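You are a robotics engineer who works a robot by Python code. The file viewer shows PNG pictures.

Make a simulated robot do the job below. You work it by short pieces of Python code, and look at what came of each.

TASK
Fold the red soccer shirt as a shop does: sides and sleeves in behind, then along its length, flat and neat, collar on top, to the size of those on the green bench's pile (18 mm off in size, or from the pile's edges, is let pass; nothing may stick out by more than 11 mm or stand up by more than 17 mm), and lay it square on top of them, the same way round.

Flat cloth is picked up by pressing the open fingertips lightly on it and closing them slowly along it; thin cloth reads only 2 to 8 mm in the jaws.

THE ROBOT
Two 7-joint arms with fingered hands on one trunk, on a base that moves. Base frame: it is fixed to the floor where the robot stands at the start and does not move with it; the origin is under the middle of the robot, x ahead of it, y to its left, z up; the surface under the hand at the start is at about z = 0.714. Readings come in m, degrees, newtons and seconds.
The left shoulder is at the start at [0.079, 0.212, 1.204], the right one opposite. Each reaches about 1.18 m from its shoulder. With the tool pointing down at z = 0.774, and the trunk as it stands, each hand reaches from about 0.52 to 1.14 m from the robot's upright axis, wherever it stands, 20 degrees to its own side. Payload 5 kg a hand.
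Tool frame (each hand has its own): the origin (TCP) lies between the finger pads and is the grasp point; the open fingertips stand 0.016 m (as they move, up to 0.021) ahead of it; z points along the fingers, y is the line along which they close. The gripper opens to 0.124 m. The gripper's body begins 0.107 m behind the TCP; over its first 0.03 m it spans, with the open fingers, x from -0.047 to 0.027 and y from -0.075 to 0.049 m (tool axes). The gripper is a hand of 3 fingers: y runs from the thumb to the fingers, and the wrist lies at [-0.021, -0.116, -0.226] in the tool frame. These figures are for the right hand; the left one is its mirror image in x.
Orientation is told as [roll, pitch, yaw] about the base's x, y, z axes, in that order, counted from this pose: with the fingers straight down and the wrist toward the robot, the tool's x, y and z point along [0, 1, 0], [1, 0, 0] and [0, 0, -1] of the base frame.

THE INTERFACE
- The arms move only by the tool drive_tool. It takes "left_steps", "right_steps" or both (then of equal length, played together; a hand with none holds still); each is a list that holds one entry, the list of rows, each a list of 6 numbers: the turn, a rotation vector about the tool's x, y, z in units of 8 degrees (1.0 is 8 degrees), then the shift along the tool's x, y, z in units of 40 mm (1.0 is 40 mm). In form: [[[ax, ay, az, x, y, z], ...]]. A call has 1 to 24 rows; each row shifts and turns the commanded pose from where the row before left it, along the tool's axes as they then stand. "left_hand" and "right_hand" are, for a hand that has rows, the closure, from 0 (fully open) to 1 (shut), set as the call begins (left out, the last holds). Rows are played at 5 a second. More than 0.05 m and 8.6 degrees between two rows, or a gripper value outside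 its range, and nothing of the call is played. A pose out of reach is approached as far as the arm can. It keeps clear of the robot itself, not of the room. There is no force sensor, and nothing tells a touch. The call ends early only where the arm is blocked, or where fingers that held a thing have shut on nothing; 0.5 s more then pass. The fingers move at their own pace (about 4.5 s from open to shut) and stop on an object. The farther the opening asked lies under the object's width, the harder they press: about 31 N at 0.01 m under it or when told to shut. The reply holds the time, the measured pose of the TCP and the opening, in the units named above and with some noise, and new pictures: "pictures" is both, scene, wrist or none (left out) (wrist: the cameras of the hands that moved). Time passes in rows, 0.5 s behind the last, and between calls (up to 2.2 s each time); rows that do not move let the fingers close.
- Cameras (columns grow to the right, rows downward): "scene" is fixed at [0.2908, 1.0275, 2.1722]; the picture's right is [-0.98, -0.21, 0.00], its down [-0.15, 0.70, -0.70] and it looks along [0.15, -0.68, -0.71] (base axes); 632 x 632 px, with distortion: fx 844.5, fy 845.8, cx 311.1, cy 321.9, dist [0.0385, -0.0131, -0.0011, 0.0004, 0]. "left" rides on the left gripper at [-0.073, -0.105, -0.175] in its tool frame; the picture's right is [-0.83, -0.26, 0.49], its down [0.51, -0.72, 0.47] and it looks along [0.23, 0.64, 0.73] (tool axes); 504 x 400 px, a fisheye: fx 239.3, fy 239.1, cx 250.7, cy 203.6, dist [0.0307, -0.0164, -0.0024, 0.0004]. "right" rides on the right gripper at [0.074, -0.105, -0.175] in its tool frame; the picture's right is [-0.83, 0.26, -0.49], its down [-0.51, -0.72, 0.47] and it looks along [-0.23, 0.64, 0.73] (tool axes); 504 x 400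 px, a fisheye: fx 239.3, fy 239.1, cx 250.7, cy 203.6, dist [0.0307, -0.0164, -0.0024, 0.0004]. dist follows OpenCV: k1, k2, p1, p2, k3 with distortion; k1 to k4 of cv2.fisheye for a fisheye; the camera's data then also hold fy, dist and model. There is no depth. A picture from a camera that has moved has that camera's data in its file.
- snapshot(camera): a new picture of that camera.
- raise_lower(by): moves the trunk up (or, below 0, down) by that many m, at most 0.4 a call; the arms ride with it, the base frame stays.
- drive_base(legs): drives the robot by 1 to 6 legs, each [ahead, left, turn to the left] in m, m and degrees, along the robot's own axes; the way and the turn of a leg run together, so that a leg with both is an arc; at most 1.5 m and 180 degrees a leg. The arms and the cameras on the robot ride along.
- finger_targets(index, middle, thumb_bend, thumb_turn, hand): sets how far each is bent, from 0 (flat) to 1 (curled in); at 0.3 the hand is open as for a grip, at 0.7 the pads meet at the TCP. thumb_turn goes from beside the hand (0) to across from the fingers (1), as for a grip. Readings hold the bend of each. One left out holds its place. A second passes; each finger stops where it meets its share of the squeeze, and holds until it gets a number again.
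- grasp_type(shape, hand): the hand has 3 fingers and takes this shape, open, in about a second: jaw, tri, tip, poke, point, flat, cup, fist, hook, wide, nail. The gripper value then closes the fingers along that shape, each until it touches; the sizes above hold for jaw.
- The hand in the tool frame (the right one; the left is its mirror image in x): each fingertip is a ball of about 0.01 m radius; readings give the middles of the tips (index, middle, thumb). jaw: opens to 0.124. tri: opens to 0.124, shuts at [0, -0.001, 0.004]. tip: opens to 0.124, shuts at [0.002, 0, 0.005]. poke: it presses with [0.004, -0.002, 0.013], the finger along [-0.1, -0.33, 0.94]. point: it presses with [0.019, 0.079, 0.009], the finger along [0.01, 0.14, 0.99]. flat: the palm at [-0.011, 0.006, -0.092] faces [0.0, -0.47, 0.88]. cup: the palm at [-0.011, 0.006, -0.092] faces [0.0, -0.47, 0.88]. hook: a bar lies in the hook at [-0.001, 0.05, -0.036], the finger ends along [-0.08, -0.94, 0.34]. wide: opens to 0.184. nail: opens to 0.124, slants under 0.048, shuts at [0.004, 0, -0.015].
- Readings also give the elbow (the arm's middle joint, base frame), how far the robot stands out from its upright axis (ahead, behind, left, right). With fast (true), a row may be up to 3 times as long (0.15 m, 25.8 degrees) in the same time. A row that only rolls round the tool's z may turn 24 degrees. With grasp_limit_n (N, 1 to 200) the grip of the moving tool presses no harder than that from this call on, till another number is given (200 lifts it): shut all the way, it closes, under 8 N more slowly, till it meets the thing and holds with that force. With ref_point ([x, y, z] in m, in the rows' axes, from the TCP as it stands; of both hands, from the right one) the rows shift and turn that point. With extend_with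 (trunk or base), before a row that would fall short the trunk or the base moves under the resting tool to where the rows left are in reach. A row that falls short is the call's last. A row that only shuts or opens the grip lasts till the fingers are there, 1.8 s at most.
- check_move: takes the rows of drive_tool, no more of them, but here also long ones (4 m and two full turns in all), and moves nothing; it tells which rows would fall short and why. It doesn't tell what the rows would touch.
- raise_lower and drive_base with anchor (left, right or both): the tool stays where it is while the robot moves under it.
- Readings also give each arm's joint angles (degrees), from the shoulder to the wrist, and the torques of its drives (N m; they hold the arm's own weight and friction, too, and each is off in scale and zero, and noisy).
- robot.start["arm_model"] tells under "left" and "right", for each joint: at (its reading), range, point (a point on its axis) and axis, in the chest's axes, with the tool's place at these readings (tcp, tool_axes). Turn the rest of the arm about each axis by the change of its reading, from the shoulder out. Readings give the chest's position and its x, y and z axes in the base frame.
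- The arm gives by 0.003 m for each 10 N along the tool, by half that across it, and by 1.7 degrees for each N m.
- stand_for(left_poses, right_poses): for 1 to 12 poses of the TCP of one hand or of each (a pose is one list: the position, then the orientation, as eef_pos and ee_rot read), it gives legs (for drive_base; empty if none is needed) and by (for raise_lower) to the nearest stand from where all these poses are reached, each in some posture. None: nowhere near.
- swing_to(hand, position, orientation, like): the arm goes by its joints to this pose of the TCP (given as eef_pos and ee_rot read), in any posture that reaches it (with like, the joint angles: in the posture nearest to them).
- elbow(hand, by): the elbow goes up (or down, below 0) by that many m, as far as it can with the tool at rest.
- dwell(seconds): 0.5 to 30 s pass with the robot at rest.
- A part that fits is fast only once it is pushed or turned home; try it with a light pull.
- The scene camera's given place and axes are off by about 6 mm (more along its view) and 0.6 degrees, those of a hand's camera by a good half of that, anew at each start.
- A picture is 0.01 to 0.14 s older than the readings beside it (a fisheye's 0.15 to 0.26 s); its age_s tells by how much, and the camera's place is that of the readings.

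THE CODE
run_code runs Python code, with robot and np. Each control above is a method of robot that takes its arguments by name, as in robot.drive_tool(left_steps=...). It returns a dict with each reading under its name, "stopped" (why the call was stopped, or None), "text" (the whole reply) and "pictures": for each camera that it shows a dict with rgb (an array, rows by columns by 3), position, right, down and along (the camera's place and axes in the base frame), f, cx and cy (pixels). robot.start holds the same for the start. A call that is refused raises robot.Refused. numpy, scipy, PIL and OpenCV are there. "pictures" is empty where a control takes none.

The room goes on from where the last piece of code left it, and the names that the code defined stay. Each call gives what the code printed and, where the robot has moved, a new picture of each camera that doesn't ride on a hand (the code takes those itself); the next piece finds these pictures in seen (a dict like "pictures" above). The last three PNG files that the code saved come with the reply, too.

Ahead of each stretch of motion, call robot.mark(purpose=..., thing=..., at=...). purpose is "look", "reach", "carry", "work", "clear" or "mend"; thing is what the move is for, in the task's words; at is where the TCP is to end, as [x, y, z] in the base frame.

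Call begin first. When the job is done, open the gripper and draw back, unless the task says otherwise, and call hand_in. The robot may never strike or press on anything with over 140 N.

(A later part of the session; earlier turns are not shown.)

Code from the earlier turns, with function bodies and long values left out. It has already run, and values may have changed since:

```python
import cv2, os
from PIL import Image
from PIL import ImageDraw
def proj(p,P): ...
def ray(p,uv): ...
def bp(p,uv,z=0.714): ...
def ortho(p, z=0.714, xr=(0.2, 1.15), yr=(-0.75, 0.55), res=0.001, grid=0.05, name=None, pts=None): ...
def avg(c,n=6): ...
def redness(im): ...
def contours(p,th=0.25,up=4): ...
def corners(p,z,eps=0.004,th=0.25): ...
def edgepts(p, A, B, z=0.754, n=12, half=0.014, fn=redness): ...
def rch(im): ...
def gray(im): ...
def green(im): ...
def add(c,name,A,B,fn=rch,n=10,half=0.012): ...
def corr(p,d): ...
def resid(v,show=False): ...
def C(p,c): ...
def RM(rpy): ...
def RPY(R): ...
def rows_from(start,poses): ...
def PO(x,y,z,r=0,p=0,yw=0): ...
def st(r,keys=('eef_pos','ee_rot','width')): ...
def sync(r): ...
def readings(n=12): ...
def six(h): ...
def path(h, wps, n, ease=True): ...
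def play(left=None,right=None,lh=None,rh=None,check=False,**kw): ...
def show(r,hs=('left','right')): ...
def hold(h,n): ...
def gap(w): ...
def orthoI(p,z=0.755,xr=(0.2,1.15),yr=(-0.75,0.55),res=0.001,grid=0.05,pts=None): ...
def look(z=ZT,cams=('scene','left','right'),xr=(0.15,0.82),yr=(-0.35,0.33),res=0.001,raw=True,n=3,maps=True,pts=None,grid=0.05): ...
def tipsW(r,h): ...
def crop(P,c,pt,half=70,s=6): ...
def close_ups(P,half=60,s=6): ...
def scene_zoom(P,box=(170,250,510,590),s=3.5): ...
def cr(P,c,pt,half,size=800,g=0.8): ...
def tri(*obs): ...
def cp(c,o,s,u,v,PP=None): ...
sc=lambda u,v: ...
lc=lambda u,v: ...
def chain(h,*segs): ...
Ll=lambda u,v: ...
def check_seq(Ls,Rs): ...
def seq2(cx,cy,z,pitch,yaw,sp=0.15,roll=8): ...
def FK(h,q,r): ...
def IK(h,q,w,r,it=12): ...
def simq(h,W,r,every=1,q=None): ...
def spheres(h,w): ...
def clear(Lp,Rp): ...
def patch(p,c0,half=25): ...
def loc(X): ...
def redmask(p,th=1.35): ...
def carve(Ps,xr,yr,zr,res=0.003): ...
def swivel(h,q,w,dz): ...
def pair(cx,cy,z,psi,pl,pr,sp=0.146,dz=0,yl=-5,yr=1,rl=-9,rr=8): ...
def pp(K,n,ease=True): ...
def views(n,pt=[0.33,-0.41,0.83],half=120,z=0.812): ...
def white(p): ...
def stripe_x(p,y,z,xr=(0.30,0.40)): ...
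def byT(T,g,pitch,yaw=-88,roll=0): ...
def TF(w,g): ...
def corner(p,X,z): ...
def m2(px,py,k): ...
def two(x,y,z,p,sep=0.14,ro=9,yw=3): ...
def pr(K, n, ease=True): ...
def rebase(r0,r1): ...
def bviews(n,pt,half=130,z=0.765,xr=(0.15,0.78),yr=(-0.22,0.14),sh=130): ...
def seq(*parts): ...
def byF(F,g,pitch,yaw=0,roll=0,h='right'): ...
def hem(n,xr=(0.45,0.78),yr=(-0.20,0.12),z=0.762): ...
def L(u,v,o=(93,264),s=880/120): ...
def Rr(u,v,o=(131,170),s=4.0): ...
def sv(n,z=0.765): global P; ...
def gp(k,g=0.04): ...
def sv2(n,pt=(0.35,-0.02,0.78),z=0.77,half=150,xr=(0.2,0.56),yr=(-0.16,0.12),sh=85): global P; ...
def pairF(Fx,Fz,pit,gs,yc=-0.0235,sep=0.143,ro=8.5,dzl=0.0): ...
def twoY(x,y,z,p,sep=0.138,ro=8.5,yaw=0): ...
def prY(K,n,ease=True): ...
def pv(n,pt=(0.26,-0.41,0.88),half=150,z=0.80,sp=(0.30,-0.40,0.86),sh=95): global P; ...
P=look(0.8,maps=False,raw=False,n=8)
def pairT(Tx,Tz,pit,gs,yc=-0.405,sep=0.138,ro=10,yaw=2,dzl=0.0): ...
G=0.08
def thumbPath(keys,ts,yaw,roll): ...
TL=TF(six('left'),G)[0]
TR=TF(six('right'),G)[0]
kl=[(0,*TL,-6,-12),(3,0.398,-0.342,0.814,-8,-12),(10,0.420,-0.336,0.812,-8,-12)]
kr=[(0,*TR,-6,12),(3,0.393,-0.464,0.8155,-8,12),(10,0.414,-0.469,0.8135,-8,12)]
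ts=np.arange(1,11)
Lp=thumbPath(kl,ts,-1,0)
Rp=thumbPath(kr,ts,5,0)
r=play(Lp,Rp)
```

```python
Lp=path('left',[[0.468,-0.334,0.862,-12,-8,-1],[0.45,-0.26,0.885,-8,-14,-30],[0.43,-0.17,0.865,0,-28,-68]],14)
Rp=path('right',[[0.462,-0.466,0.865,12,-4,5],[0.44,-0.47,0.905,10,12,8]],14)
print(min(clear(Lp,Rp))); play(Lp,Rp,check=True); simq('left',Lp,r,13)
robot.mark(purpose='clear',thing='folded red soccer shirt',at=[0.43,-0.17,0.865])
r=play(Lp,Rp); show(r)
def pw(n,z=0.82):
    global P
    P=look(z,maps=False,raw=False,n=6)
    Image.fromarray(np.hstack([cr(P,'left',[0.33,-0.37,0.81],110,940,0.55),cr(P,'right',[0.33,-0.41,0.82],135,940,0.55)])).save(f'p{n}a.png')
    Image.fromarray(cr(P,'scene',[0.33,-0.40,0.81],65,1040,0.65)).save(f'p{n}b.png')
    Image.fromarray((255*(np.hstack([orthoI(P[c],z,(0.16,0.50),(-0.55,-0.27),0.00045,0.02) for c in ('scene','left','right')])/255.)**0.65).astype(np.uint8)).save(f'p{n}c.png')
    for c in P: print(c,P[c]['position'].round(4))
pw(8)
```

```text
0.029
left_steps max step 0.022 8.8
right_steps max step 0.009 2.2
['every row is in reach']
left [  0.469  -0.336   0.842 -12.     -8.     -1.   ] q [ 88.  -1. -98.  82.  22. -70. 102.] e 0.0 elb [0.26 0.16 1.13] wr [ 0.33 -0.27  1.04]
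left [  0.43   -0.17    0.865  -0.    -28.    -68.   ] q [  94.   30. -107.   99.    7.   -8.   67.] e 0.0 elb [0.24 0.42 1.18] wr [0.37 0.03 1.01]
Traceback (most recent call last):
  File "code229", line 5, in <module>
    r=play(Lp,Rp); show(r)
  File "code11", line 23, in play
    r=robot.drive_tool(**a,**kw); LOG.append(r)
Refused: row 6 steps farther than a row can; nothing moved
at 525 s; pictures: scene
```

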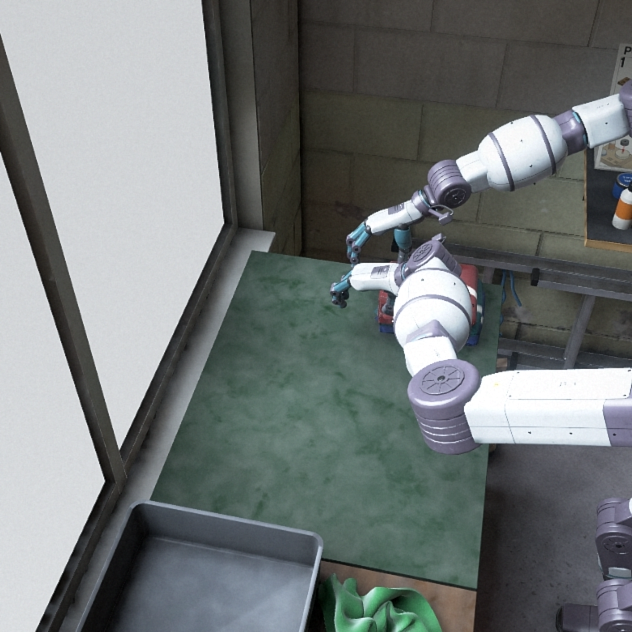

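```python
Lp=path('left',[[0.468,-0.334,0.862,-12,-8,-1],[0.45,-0.26,0.88,-8,-10,-28],[0.43,-0.17,0.84,0,-16,-62]],15)
Rp=path('right',[[0.462,-0.466,0.865,12,-4,5],[0.44,-0.47,0.905,10,12,8]],15)
play(Lp,Rp,check=True)
robot.mark(purpose='clear',thing='folded red soccer shirt',at=[0.43,-0.17,0.84])
r=play(Lp,Rp); show(r)
def pw(n,z=0.82):
    global P
    P=look(z,maps=False,raw=False,n=6)
    Image.fromarray(np.hstack([cr(P,'left',[0.33,-0.37,0.81],110,940,0.55),cr(P,'right',[0.33,-0.41,0.82],135,940,0.55)])).save(f'p{n}a.png')
    Image.fromarray(cr(P,'scene',[0.33,-0.40,0.81],65,1040,0.65)).save(f'p{n}b.png')
    Image.fromarray((255*(np.hstack([orthoI(P[c],z,(0.16,0.50),(-0.55,-0.27),0.00045,0.02) for c in ('scene','left','right')])/255.)**0.65).astype(np.uint8)).save(f'p{n}c.png')
    for c in P: print(c,P[c]['position'].round(4))
pw(8)
```

```text
left_steps max step 0.02 7.4
right_steps max step 0.008 2.1
['every row is in reach']
t 528.9 None
left cmd [ 0.43 -0.17  0.84] [  0. -16. -62.] | is [0.4298, -0.171, 0.8428] [0.3, -16.3, -62.1] w 0.08
   tips [[-0.0082, 0.0486, 0.0051], [0.016, 0.0505, 0.0053], [0.0, -0.0514, 0.0031]] bend [0.44, 0.44, 0.45, 0.99]
   q [99.7, 24.7, -113.0, 99.4, 26.8, -19.8, 57.7] tau [31.58, 1.6, 19.05, 3.2, -0.34, 1.02, 0.5] elb [0.265, 0.3781, 1.2201]
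right cmd [ 0.44  -0.47   0.905] [10. 12.  8.] | is [0.4399, -0.4697, 0.9056] [10.3, 11.7, 7.7] w 0.079
   tips [[0.0082, 0.0502, 0.005], [-0.0163, 0.0501, 0.005], [0.0001, -0.05, 0.0039]] bend [0.44, 0.44, 0.45, 0.99]
   q [73.2, 73.5, -65.6, 96.1, 81.9, -53.4, 16.5] tau [25.41, 20.0, 18.41, 2.44, -0.04, 1.07, 0.03] elb [-0.0379, -0.6619, 1.2241]
left origin 254 17 scale 4.2727272727272725
right origin 8 188 scale 3.4814814814814814
scene origin 364 231 scale 8.0
scene [0.2911 1.0218 2.1654]
left [ 0.2964 -0.0698  0.9805]
right [ 0.3718 -0.4398  1.1069]
at 529 s; pictures: scene, p8a.png, p8b.png, p8c.png
```

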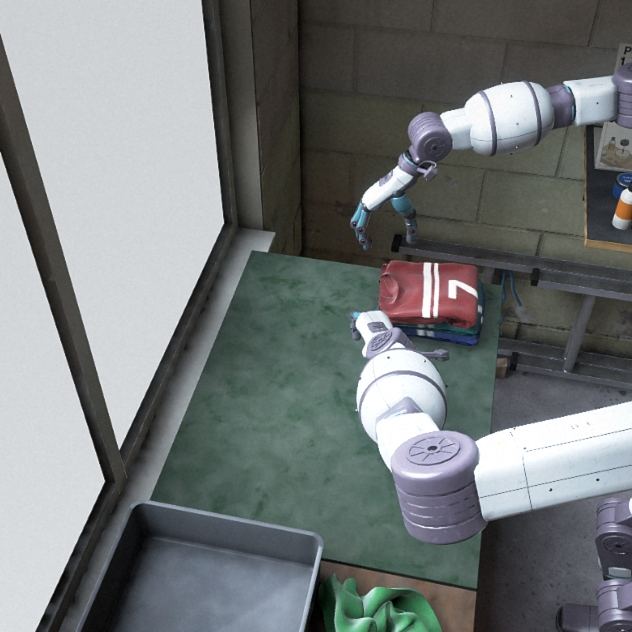

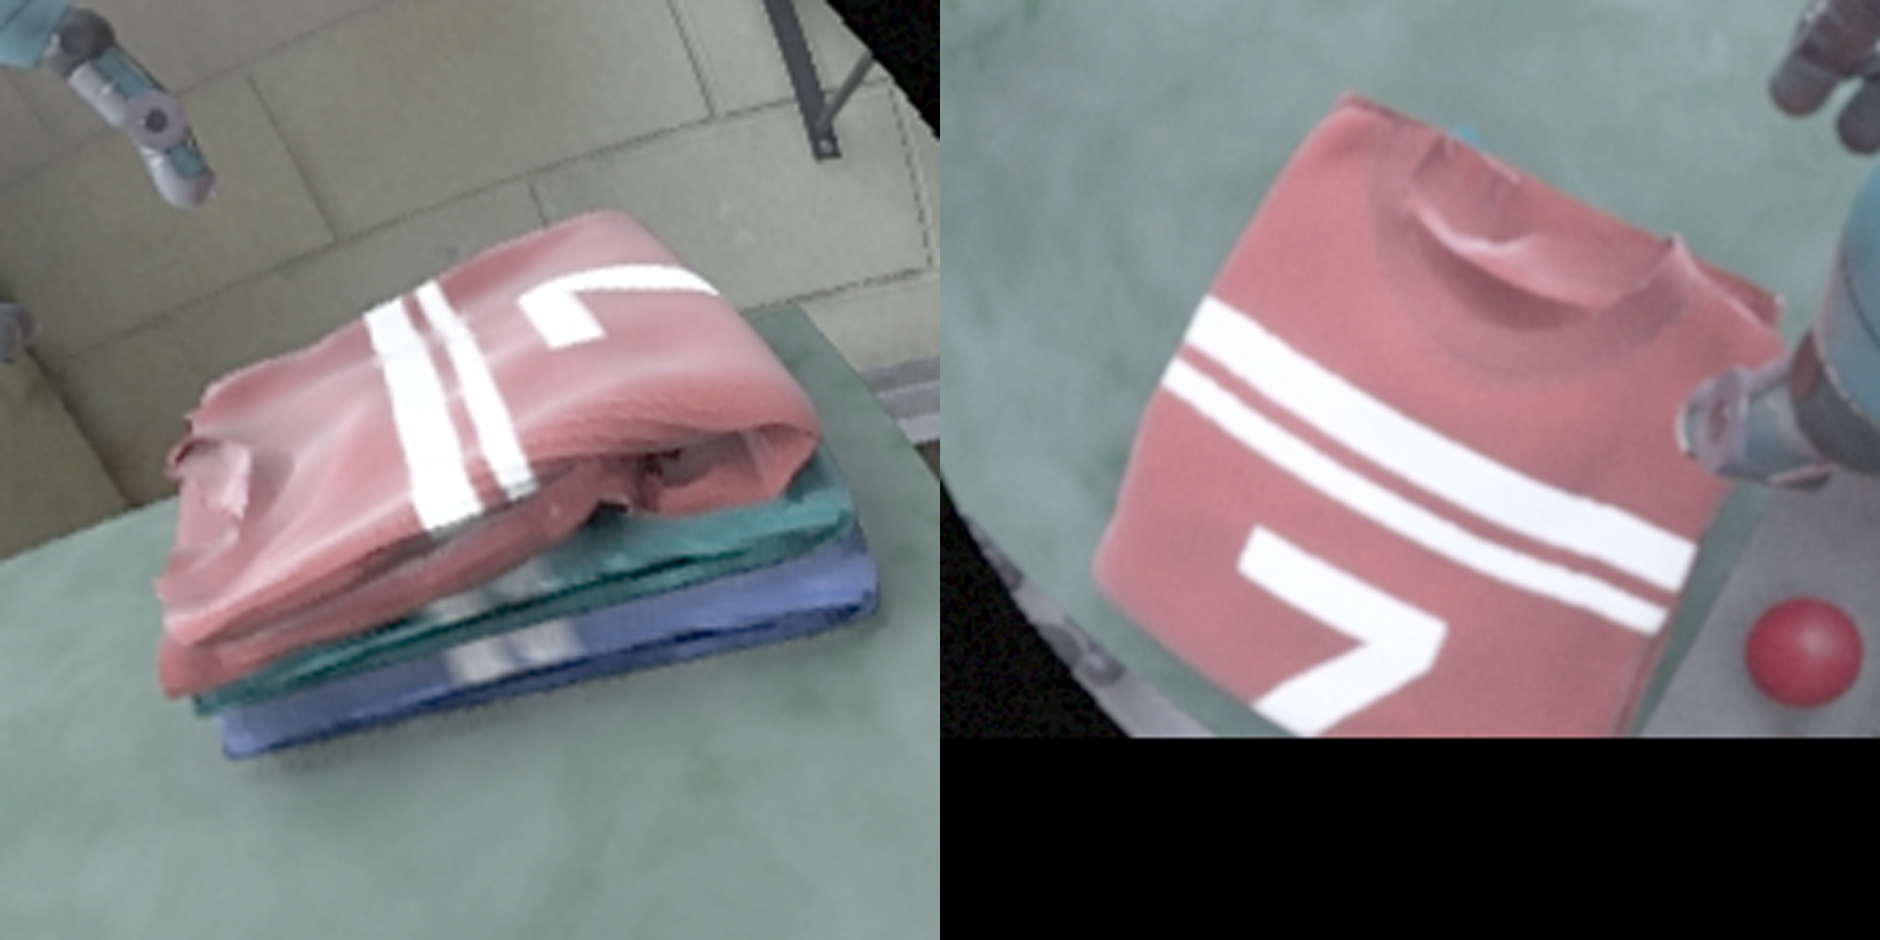

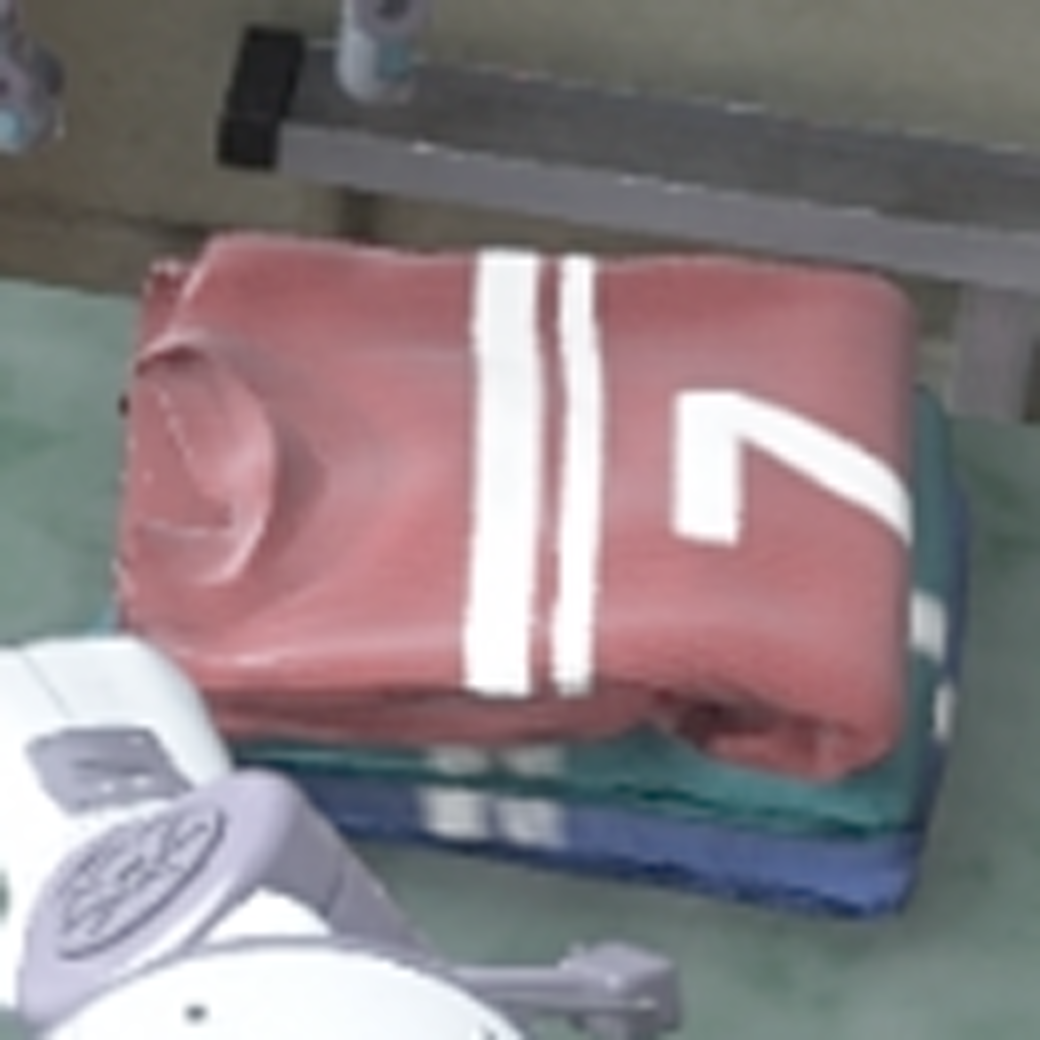

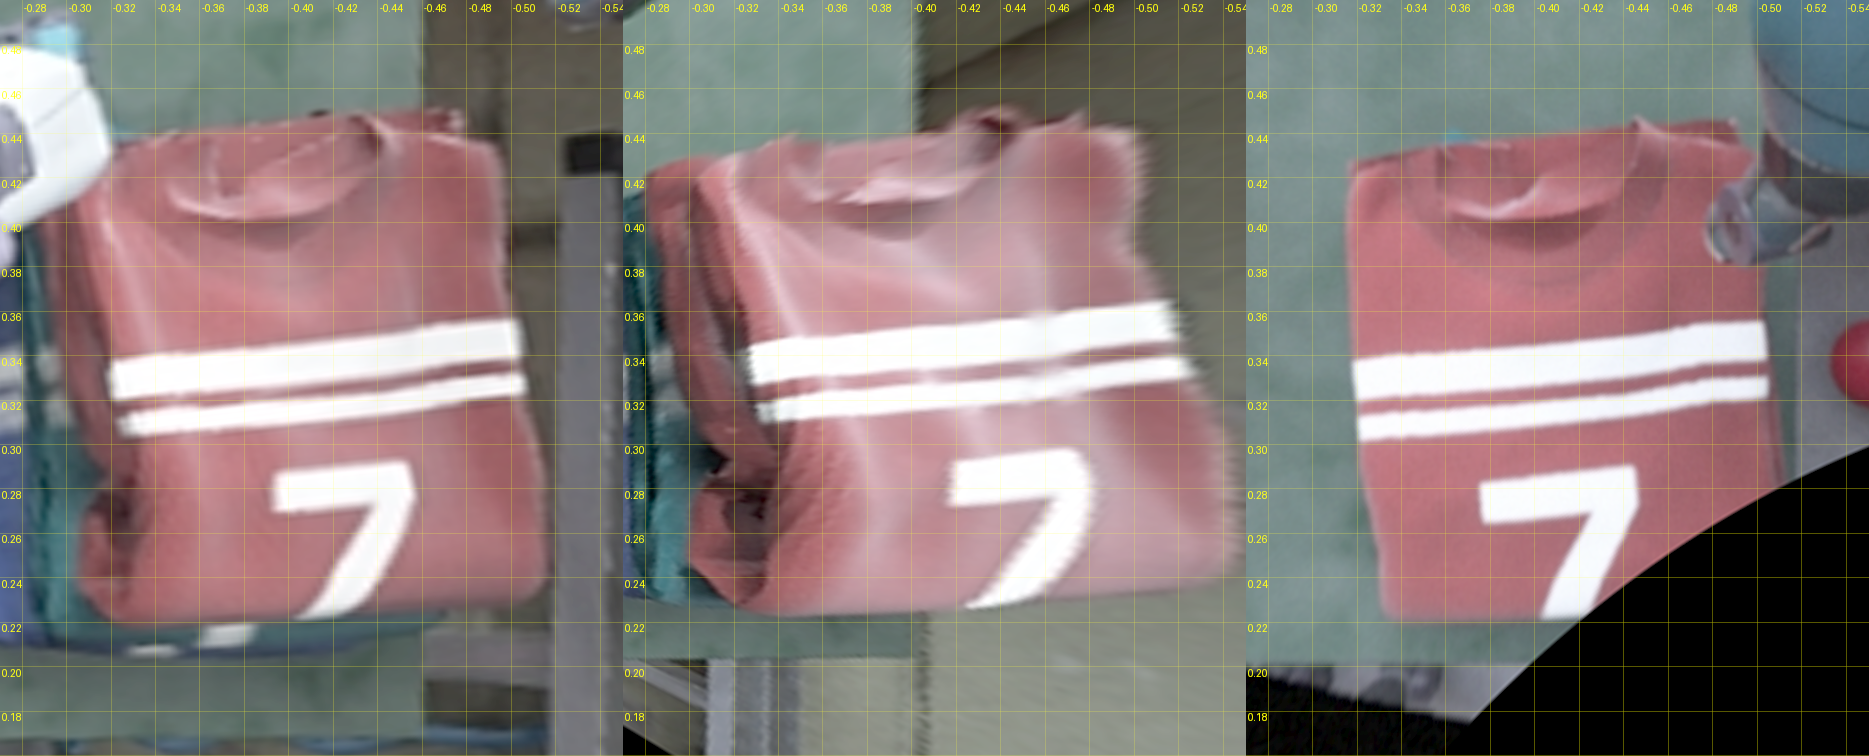

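```python
P=look(0.82,maps=False,raw=False,n=14)
def sideI(p,y,xr=(0.18,0.47),zr=(0.745,0.875),res=0.00017):
    xs=np.arange(xr[1],xr[0],-res); zs=np.arange(zr[1],zr[0],-res); X,Z=np.meshgrid(xs,zs)
    uv=proj(p,np.stack([X,np.full_like(X,y),Z],-1)).astype(np.float32)
    im=cv2.remap(p['rgb'],uv[...,0],uv[...,1],cv2.INTER_CUBIC); im=(255*(im/255.)**0.5).astype(np.uint8)
    I=Image.fromarray(im); D=ImageDraw.Draw(I,'RGBA')
    for x in np.arange(np.ceil(xr[0]/0.02)*0.02,xr[1],0.02):
        c=(xr[1]-x)/res; D.line([(c,0),(c,I.height)],fill=(255,255,0,45)); D.text((c+2,2),f'{x:.2f}',fill=(255,255,0,255))
    for z in np.arange(np.ceil(zr[0]/0.01)*0.01,zr[1],0.01):
        rr=(zr[1]-z)/res; D.line([(0,rr),(I.width,rr)],fill=(255,255,0,45)); D.text((2,rr),f'{z:.2f}',fill=(255,255,0,255))
    return np.array(I)
Image.fromarray(np.vstack([sideI(P['left'],-0.32),sideI(P['scene'],-0.317)])).save('w58.png')
def LA(u,v): return np.array([254+u/4.2727-.5,17+v/4.2727-.5])
def RA(u,v): return np.array([8+(u-940)/3.4815-.5,188+v/3.4815-.5])
def SA(u,v): return np.array([364+u/8-.5,231+v/8-.5])
for nm,a,b,c in [('7 top-left',LA(552,348),RA(1258,526),SA(675,535)),('7 top-right',LA(518,297),RA(1447,628),SA(678,393)),('7 lower-left',LA(604,335),RA(1238,570),SA(738,542)),('right neck',LA(168,465),RA(1675,237),SA(138,362))]:
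    print(nm,tri((P['left'],a),(P['right'],b)),tri((P['scene'],c),(P['right'],b)))
```

```text
7 top-left (array([ 0.2908, -0.3796,  0.839 ]), [1.4, 1.7]) (array([ 0.2872, -0.3786,  0.8341]), [0.1, 0.0])
7 top-right (array([ 0.2954, -0.4443,  0.8328]), [1.3, 1.9]) (array([ 0.2922, -0.4446,  0.8277]), [0.2, 0.4])
7 lower-left (array([ 0.2735, -0.3807,  0.8378]), [1.4, 1.7]) (array([ 0.2697, -0.3799,  0.8337]), [0.0, 0.1])
right neck (array([ 0.4519, -0.4444,  0.8141]), [2.1, 3.0]) (array([ 0.4496, -0.4455,  0.8083]), [0.1, 0.1])
at 529 s; pictures: w58.png
```

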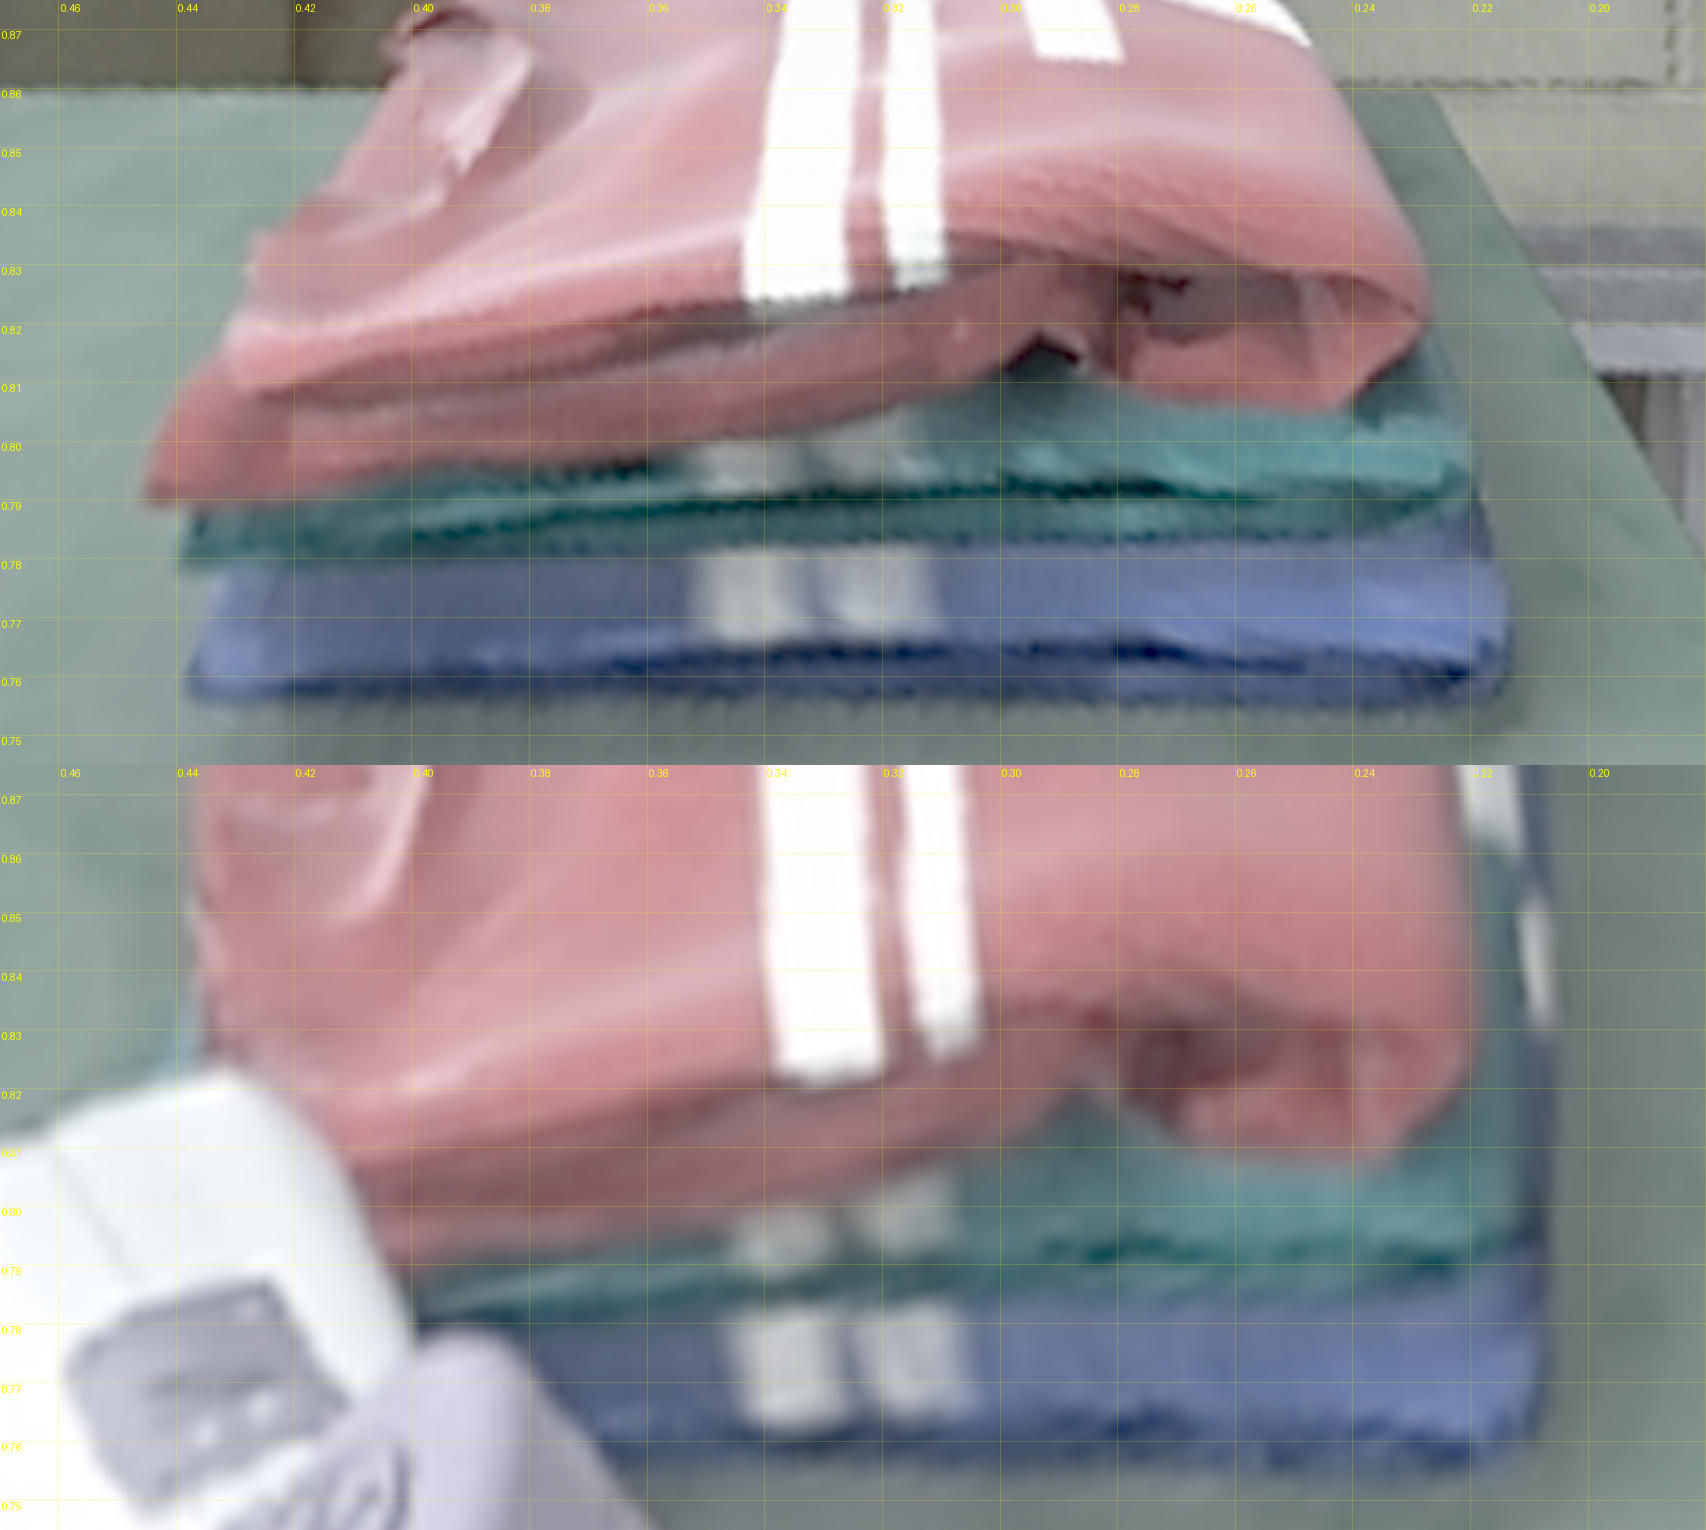

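```python
G=0.033
lH=[0.233,-0.350,0.868,-10.5,-2,-1]; rH=[0.239,-0.483,0.866,10.5,-2,5]
Lp=path('left',[[0.36,-0.22,0.885,-5,-10,-38],[0.27,-0.31,0.885,-10,-4,-10],lH],14)
Rp=chain('right',([[0.33,-0.485,0.895,10.5,4,6],[0.245,-0.487,0.875,10.5,-1,5]],10),([rH],4))
print(clear(Lp,Rp)); play(Lp,Rp,check=True); simq('left',Lp,r,13); simq('right',Rp,r,13)
for w in Lp[[1,3,5,7,9]]: print(TF(w,0.06))
```

```text
[np.float64(0.21), np.float64(0.206), np.float64(0.201), np.float64(0.196), np.float64(0.19), np.float64(0.182), np.float64(0.172), np.float64(0.159), np.float64(0.129), np.float64(0.101), np.float64(0.074), np.float64(0.052), np.float64(0.033), np.float64(0.019)]
left_steps max step 0.026 6.1
right_steps max step 0.025 1.7
['every row is in reach']
left [  0.423  -0.174   0.847  -0.588 -15.295 -59.338] q [  99.   25. -112.  101.   27.  -24.   59.] e 0.0 elb [0.26 0.38 1.22] wr [ 0.36 -0.02  1.03]
left [  0.233  -0.35    0.868 -10.5    -2.     -1.   ] q [ 81.  -4. -98. 105.  21. -96. 110.] e 0.0 elb [0.24 0.14 1.08] wr [ 0.11 -0.29  1.08]
right [ 0.428 -0.472  0.905 10.086 11.022  7.737] q [ 72.  75. -66.  98.  82. -52.  17.] e 0.0 elb [-0.05 -0.67  1.23] wr [ 0.36 -0.54  1.14]
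right [ 0.239 -0.483  0.866 10.5   -2.     5.   ] q [ 63.  99. -82. 122.  50. -16.  47.] e 0.0 elb [-0.21 -0.69  1.35] wr [ 0.12 -0.56  1.08]
(array([ 0.3913, -0.1488,  0.8426]), array([ 0.4375, -0.2118,  0.8615]))
(array([ 0.3603, -0.1705,  0.8642]), array([ 0.4162, -0.2261,  0.8799]))
(array([ 0.3221, -0.2022,  0.8743]), array([ 0.388 , -0.2466,  0.8864]))
(array([ 0.2807, -0.2446,  0.8762]), array([ 0.3548, -0.2746,  0.8845]))
(array([ 0.2426, -0.2891,  0.8778]), array([ 0.3212, -0.3048,  0.8828]))
at 529 s; pictures: scene
```

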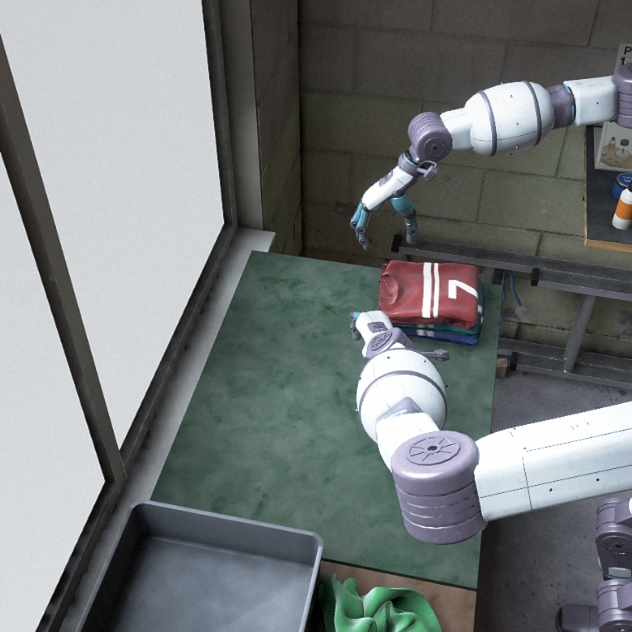

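```python
robot.mark(purpose='mend',thing='ruck in the lower half of the red soccer shirt',at=[0.236,-0.417,0.825])
r=play(Lp,Rp,lh=gap(G),rh=gap(G)); show(r)
def px(n,z=0.82,pt=(0.28,-0.415,0.82),half=140):
    global P
    P=look(z,maps=False,raw=False,n=4)
    Image.fromarray(np.hstack([cr(P,c,pt,half,920,0.55) for c in('left','right')])).save(f'p{n}a.png')
    Image.fromarray(cr(P,'scene',[0.32,-0.40,0.81],70,980,0.65)).save(f'p{n}b.png')
    Image.fromarray((255*(np.hstack([orthoI(P[c],z,(0.16,0.50),(-0.55,-0.27),0.00045,0.02) for c in ('scene','left','right')])/255.)**0.65).astype(np.uint8)).save(f'p{n}c.png')
    for h in('left','right'): print(h,tipsW(r,h).round(4).tolist(), P[h]['position'].round(4))
px(9)
```

```text
t 532.1 None
left cmd [ 0.233 -0.35   0.868] [-10.5  -2.   -1. ] | is [0.2331, -0.351, 0.8704] [-10.5, -2.1, -0.9] w 0.0326
   tips [[-0.0079, 0.0262, 0.005], [0.0148, 0.027, 0.0059], [-0.0001, -0.027, 0.0039]] bend [0.59, 0.59, 0.59, 1.0]
   q [77.0, -3.9, -94.3, 104.9, 17.4, -97.9, 105.8] tau [24.07, -11.03, 17.79, 7.54, -1.16, 0.24, 0.54] elb [0.222, 0.1412, 1.053]
right cmd [ 0.239 -0.483  0.866] [10.5 -2.   5. ] | is [0.2385, -0.4828, 0.8672] [10.4, -2.1, 4.9] w 0.0323
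   tips [[0.0078, 0.0261, 0.0052], [-0.016, 0.0263, 0.0053], [0.0004, -0.0272, 0.0031]] bend [0.6, 0.59, 0.6, 1.0]
   q [60.8, 99.4, -80.0, 122.0, 48.5, -15.6, 48.8] tau [9.54, 26.72, 15.04, 2.78, -0.11, 1.31, 0.08] elb [-0.2051, -0.69, 1.3491]
left origin 165 72 scale 3.2857142857142856
right origin 58 77 scale 3.2857142857142856
scene origin 363 226 scale 7.0
left [[0.2593, -0.3601, 0.8679], [0.2606, -0.338, 0.8629], [0.2062, -0.3514, 0.8656]] [ 0.1196 -0.3866  1.0512]
right [[0.2639, -0.472, 0.8645], [0.2662, -0.4953, 0.8601], [0.2114, -0.4842, 0.8632]] [ 0.1258 -0.4537  1.0475]
at 532 s; pictures: scene, p9a.png, p9b.png, p9c.png
```

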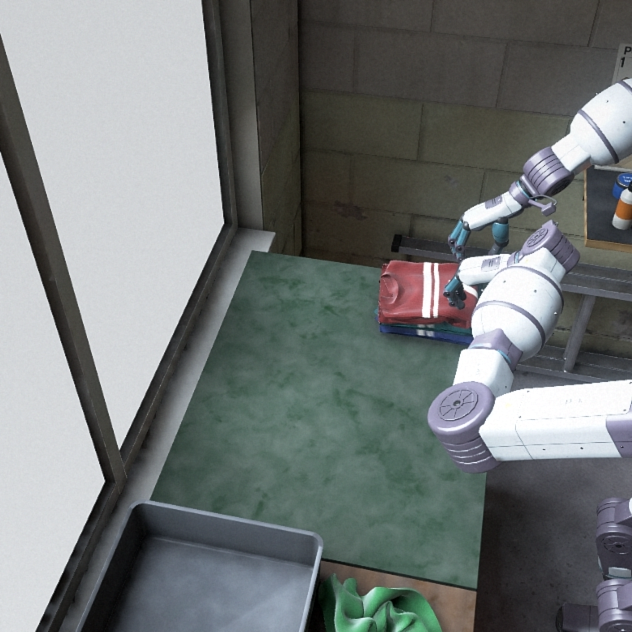

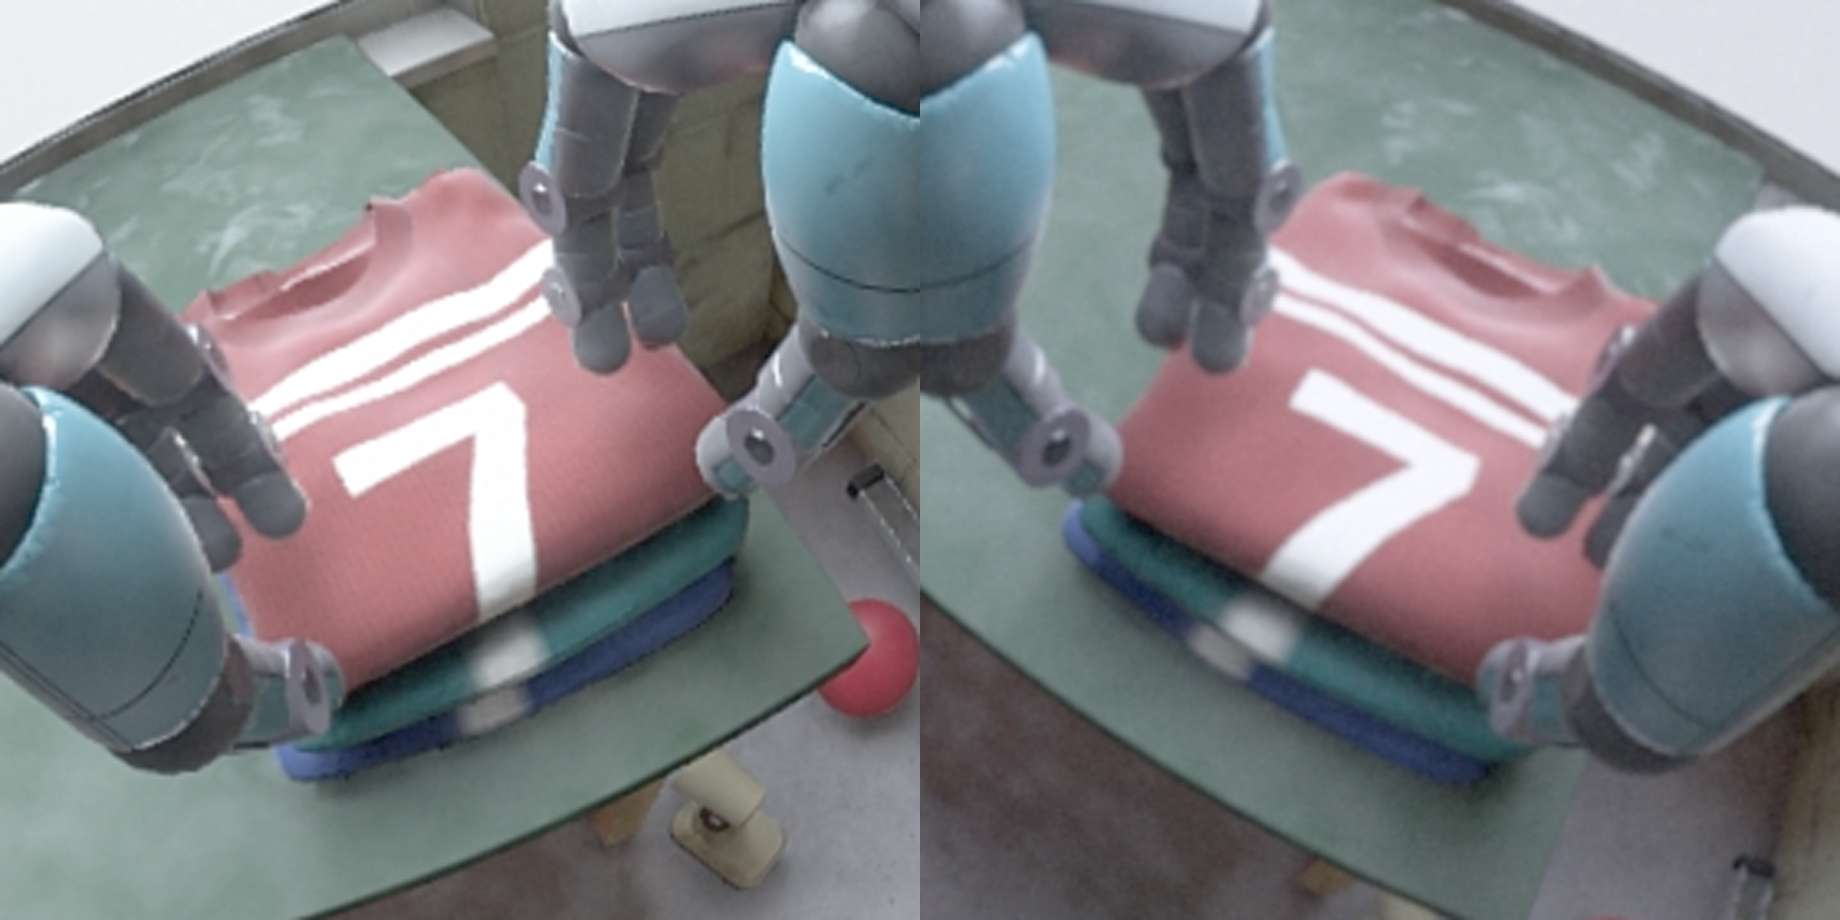

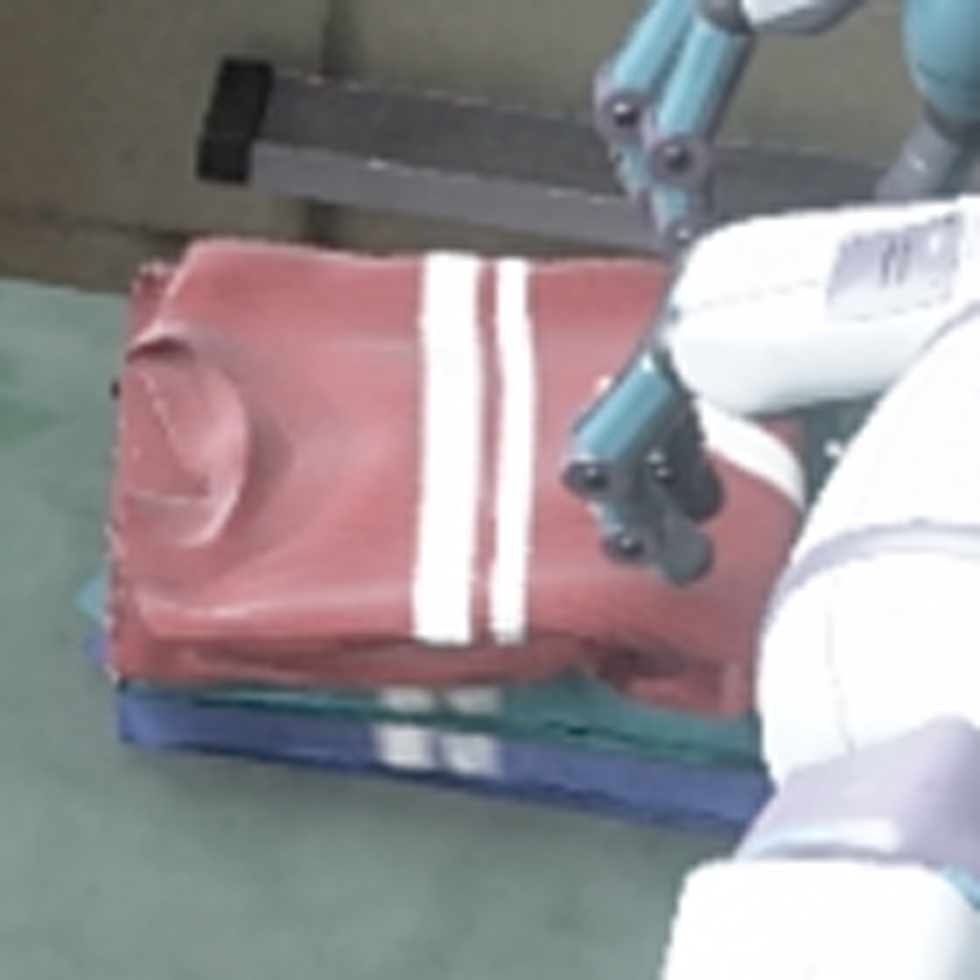

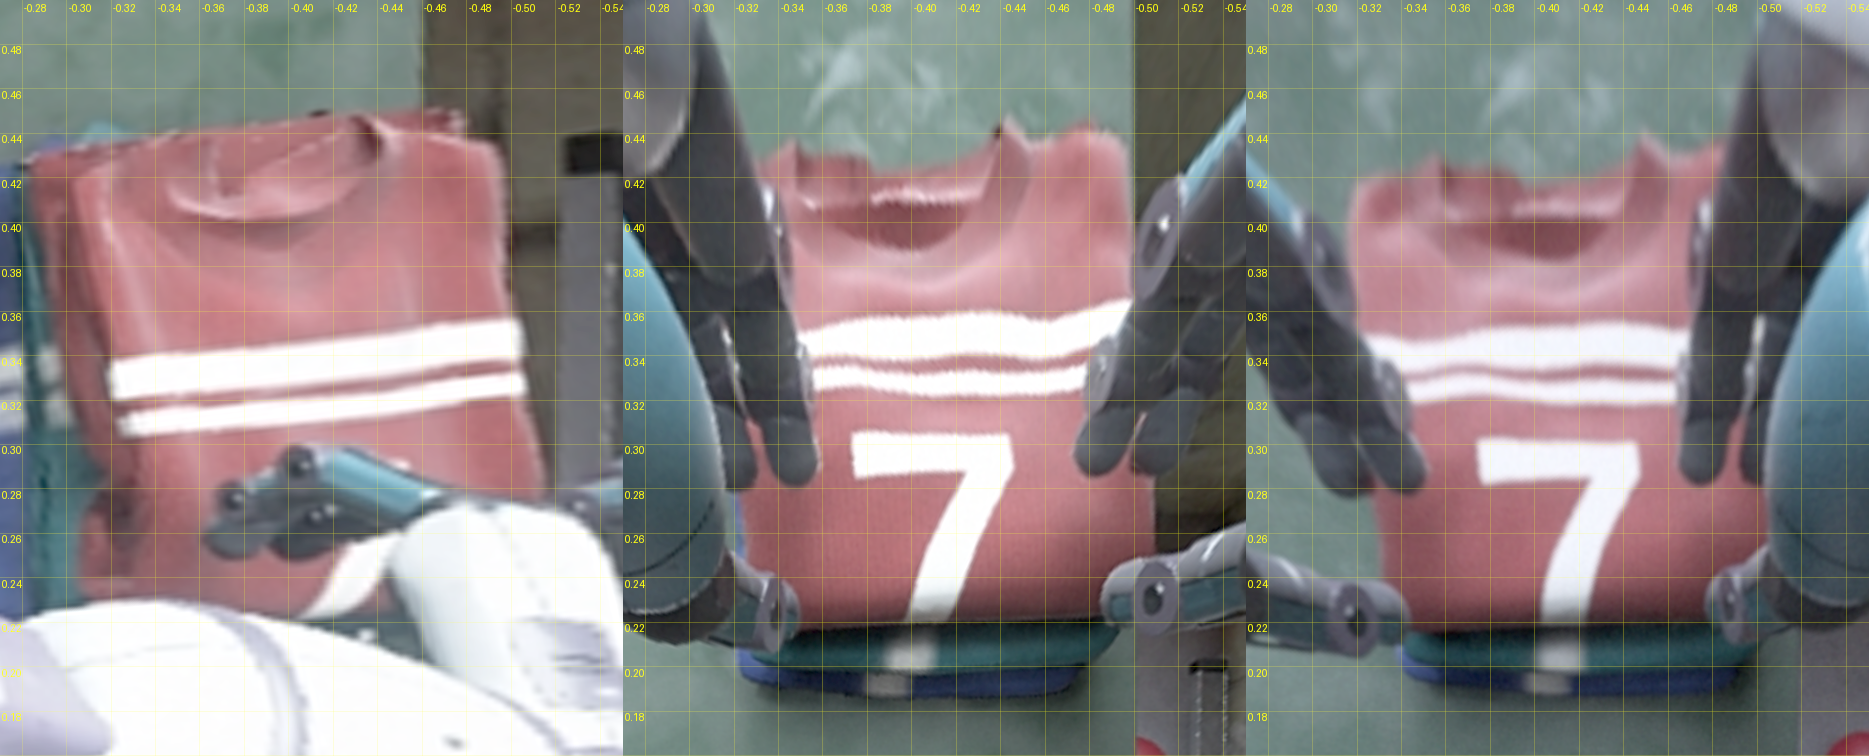

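```python
l1=np.array([0.2335,-0.350,0.8252,-10.5,-4.5,-1]); r1=np.array([0.239,-0.482,0.8245,10.5,-3.5,5])
r=play(path('left',[l1],5),path('right',[r1],5))
for h in('left','right'): print(tipsW(r,h).round(4).tolist(),r[h+'_eef_pos'],r[h+'_joint torques'])
l2=l1+[0.008,0,0.0008,0,0,0]; r2=r1+[0.008,0,0.0008,0,0,0]
Lp=np.vstack([path('left',[l2],5,False),np.tile(l2,(5,1))]); Rp=np.vstack([path('right',[r2],5,False),np.tile(r2,(5,1))])
r=play(Lp,Rp,lh=1.0,rh=1.0); show(r); px(10)
```

```text
[[0.2592, -0.3597, 0.8267], [0.2599, -0.3368, 0.8229], [0.2064, -0.3509, 0.8222]] [0.233, -0.3506, 0.8281] [21.65, -13.2, 15.09, 7.25, -1.11, 0.1, 0.32]
[[0.2639, -0.4697, 0.8238], [0.2667, -0.4928, 0.821], [0.2114, -0.4818, 0.8215]] [0.2384, -0.4805, 0.826] [9.99, 25.12, 13.54, 4.17, -0.3, 1.07, 0.1]
t 536.0 None
left cmd [ 0.2415 -0.35    0.826 ] [-10.5  -4.5  -1. ] | is [0.2412, -0.3506, 0.8291] [-10.4, -4.4, -1.0] w 0.0
   tips [[-0.0085, 0.005, 0.0056], [0.0164, 0.0028, 0.004], [0.0008, -0.0116, 0.0039]] bend [0.69, 0.71, 0.7, 1.0]
   q [69.6, -3.0, -92.8, 101.9, 7.7, -95.6, 100.6] tau [21.75, -12.21, 14.14, 7.55, -0.97, 0.02, 0.3] elb [0.187, 0.148, 1.0029]
right cmd [ 0.247  -0.482   0.8253] [10.5 -3.5  5. ] | is [0.2463, -0.4812, 0.8269] [10.6, -3.3, 4.9] w 0.0
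   tips [[0.0085, 0.0042, 0.0061], [-0.0151, 0.0034, 0.004], [0.0014, -0.0129, 0.0039]] bend [0.69, 0.71, 0.69, 1.0]
   q [64.5, 95.6, -86.9, 118.6, 34.8, -13.2, 60.2] tau [9.35, 25.25, 13.65, 2.44, -0.13, 0.88, -0.04] elb [-0.188, -0.6919, 1.3209]
left origin 162 56 scale 3.2857142857142856
right origin 62 61 scale 3.2857142857142856
scene origin 363 226 scale 7.0
left [[0.2463, -0.3601, 0.8255], [0.2448, -0.3353, 0.8224], [0.2299, -0.3503, 0.8242]] [ 0.1204 -0.386   1.0053]
right [[0.2499, -0.4714, 0.8227], [0.2513, -0.4949, 0.8204], [0.2335, -0.4802, 0.8226]] [ 0.1298 -0.4532  1.0049]
at 536 s; pictures: scene, p10a.png, p10b.png, p10c.png
```

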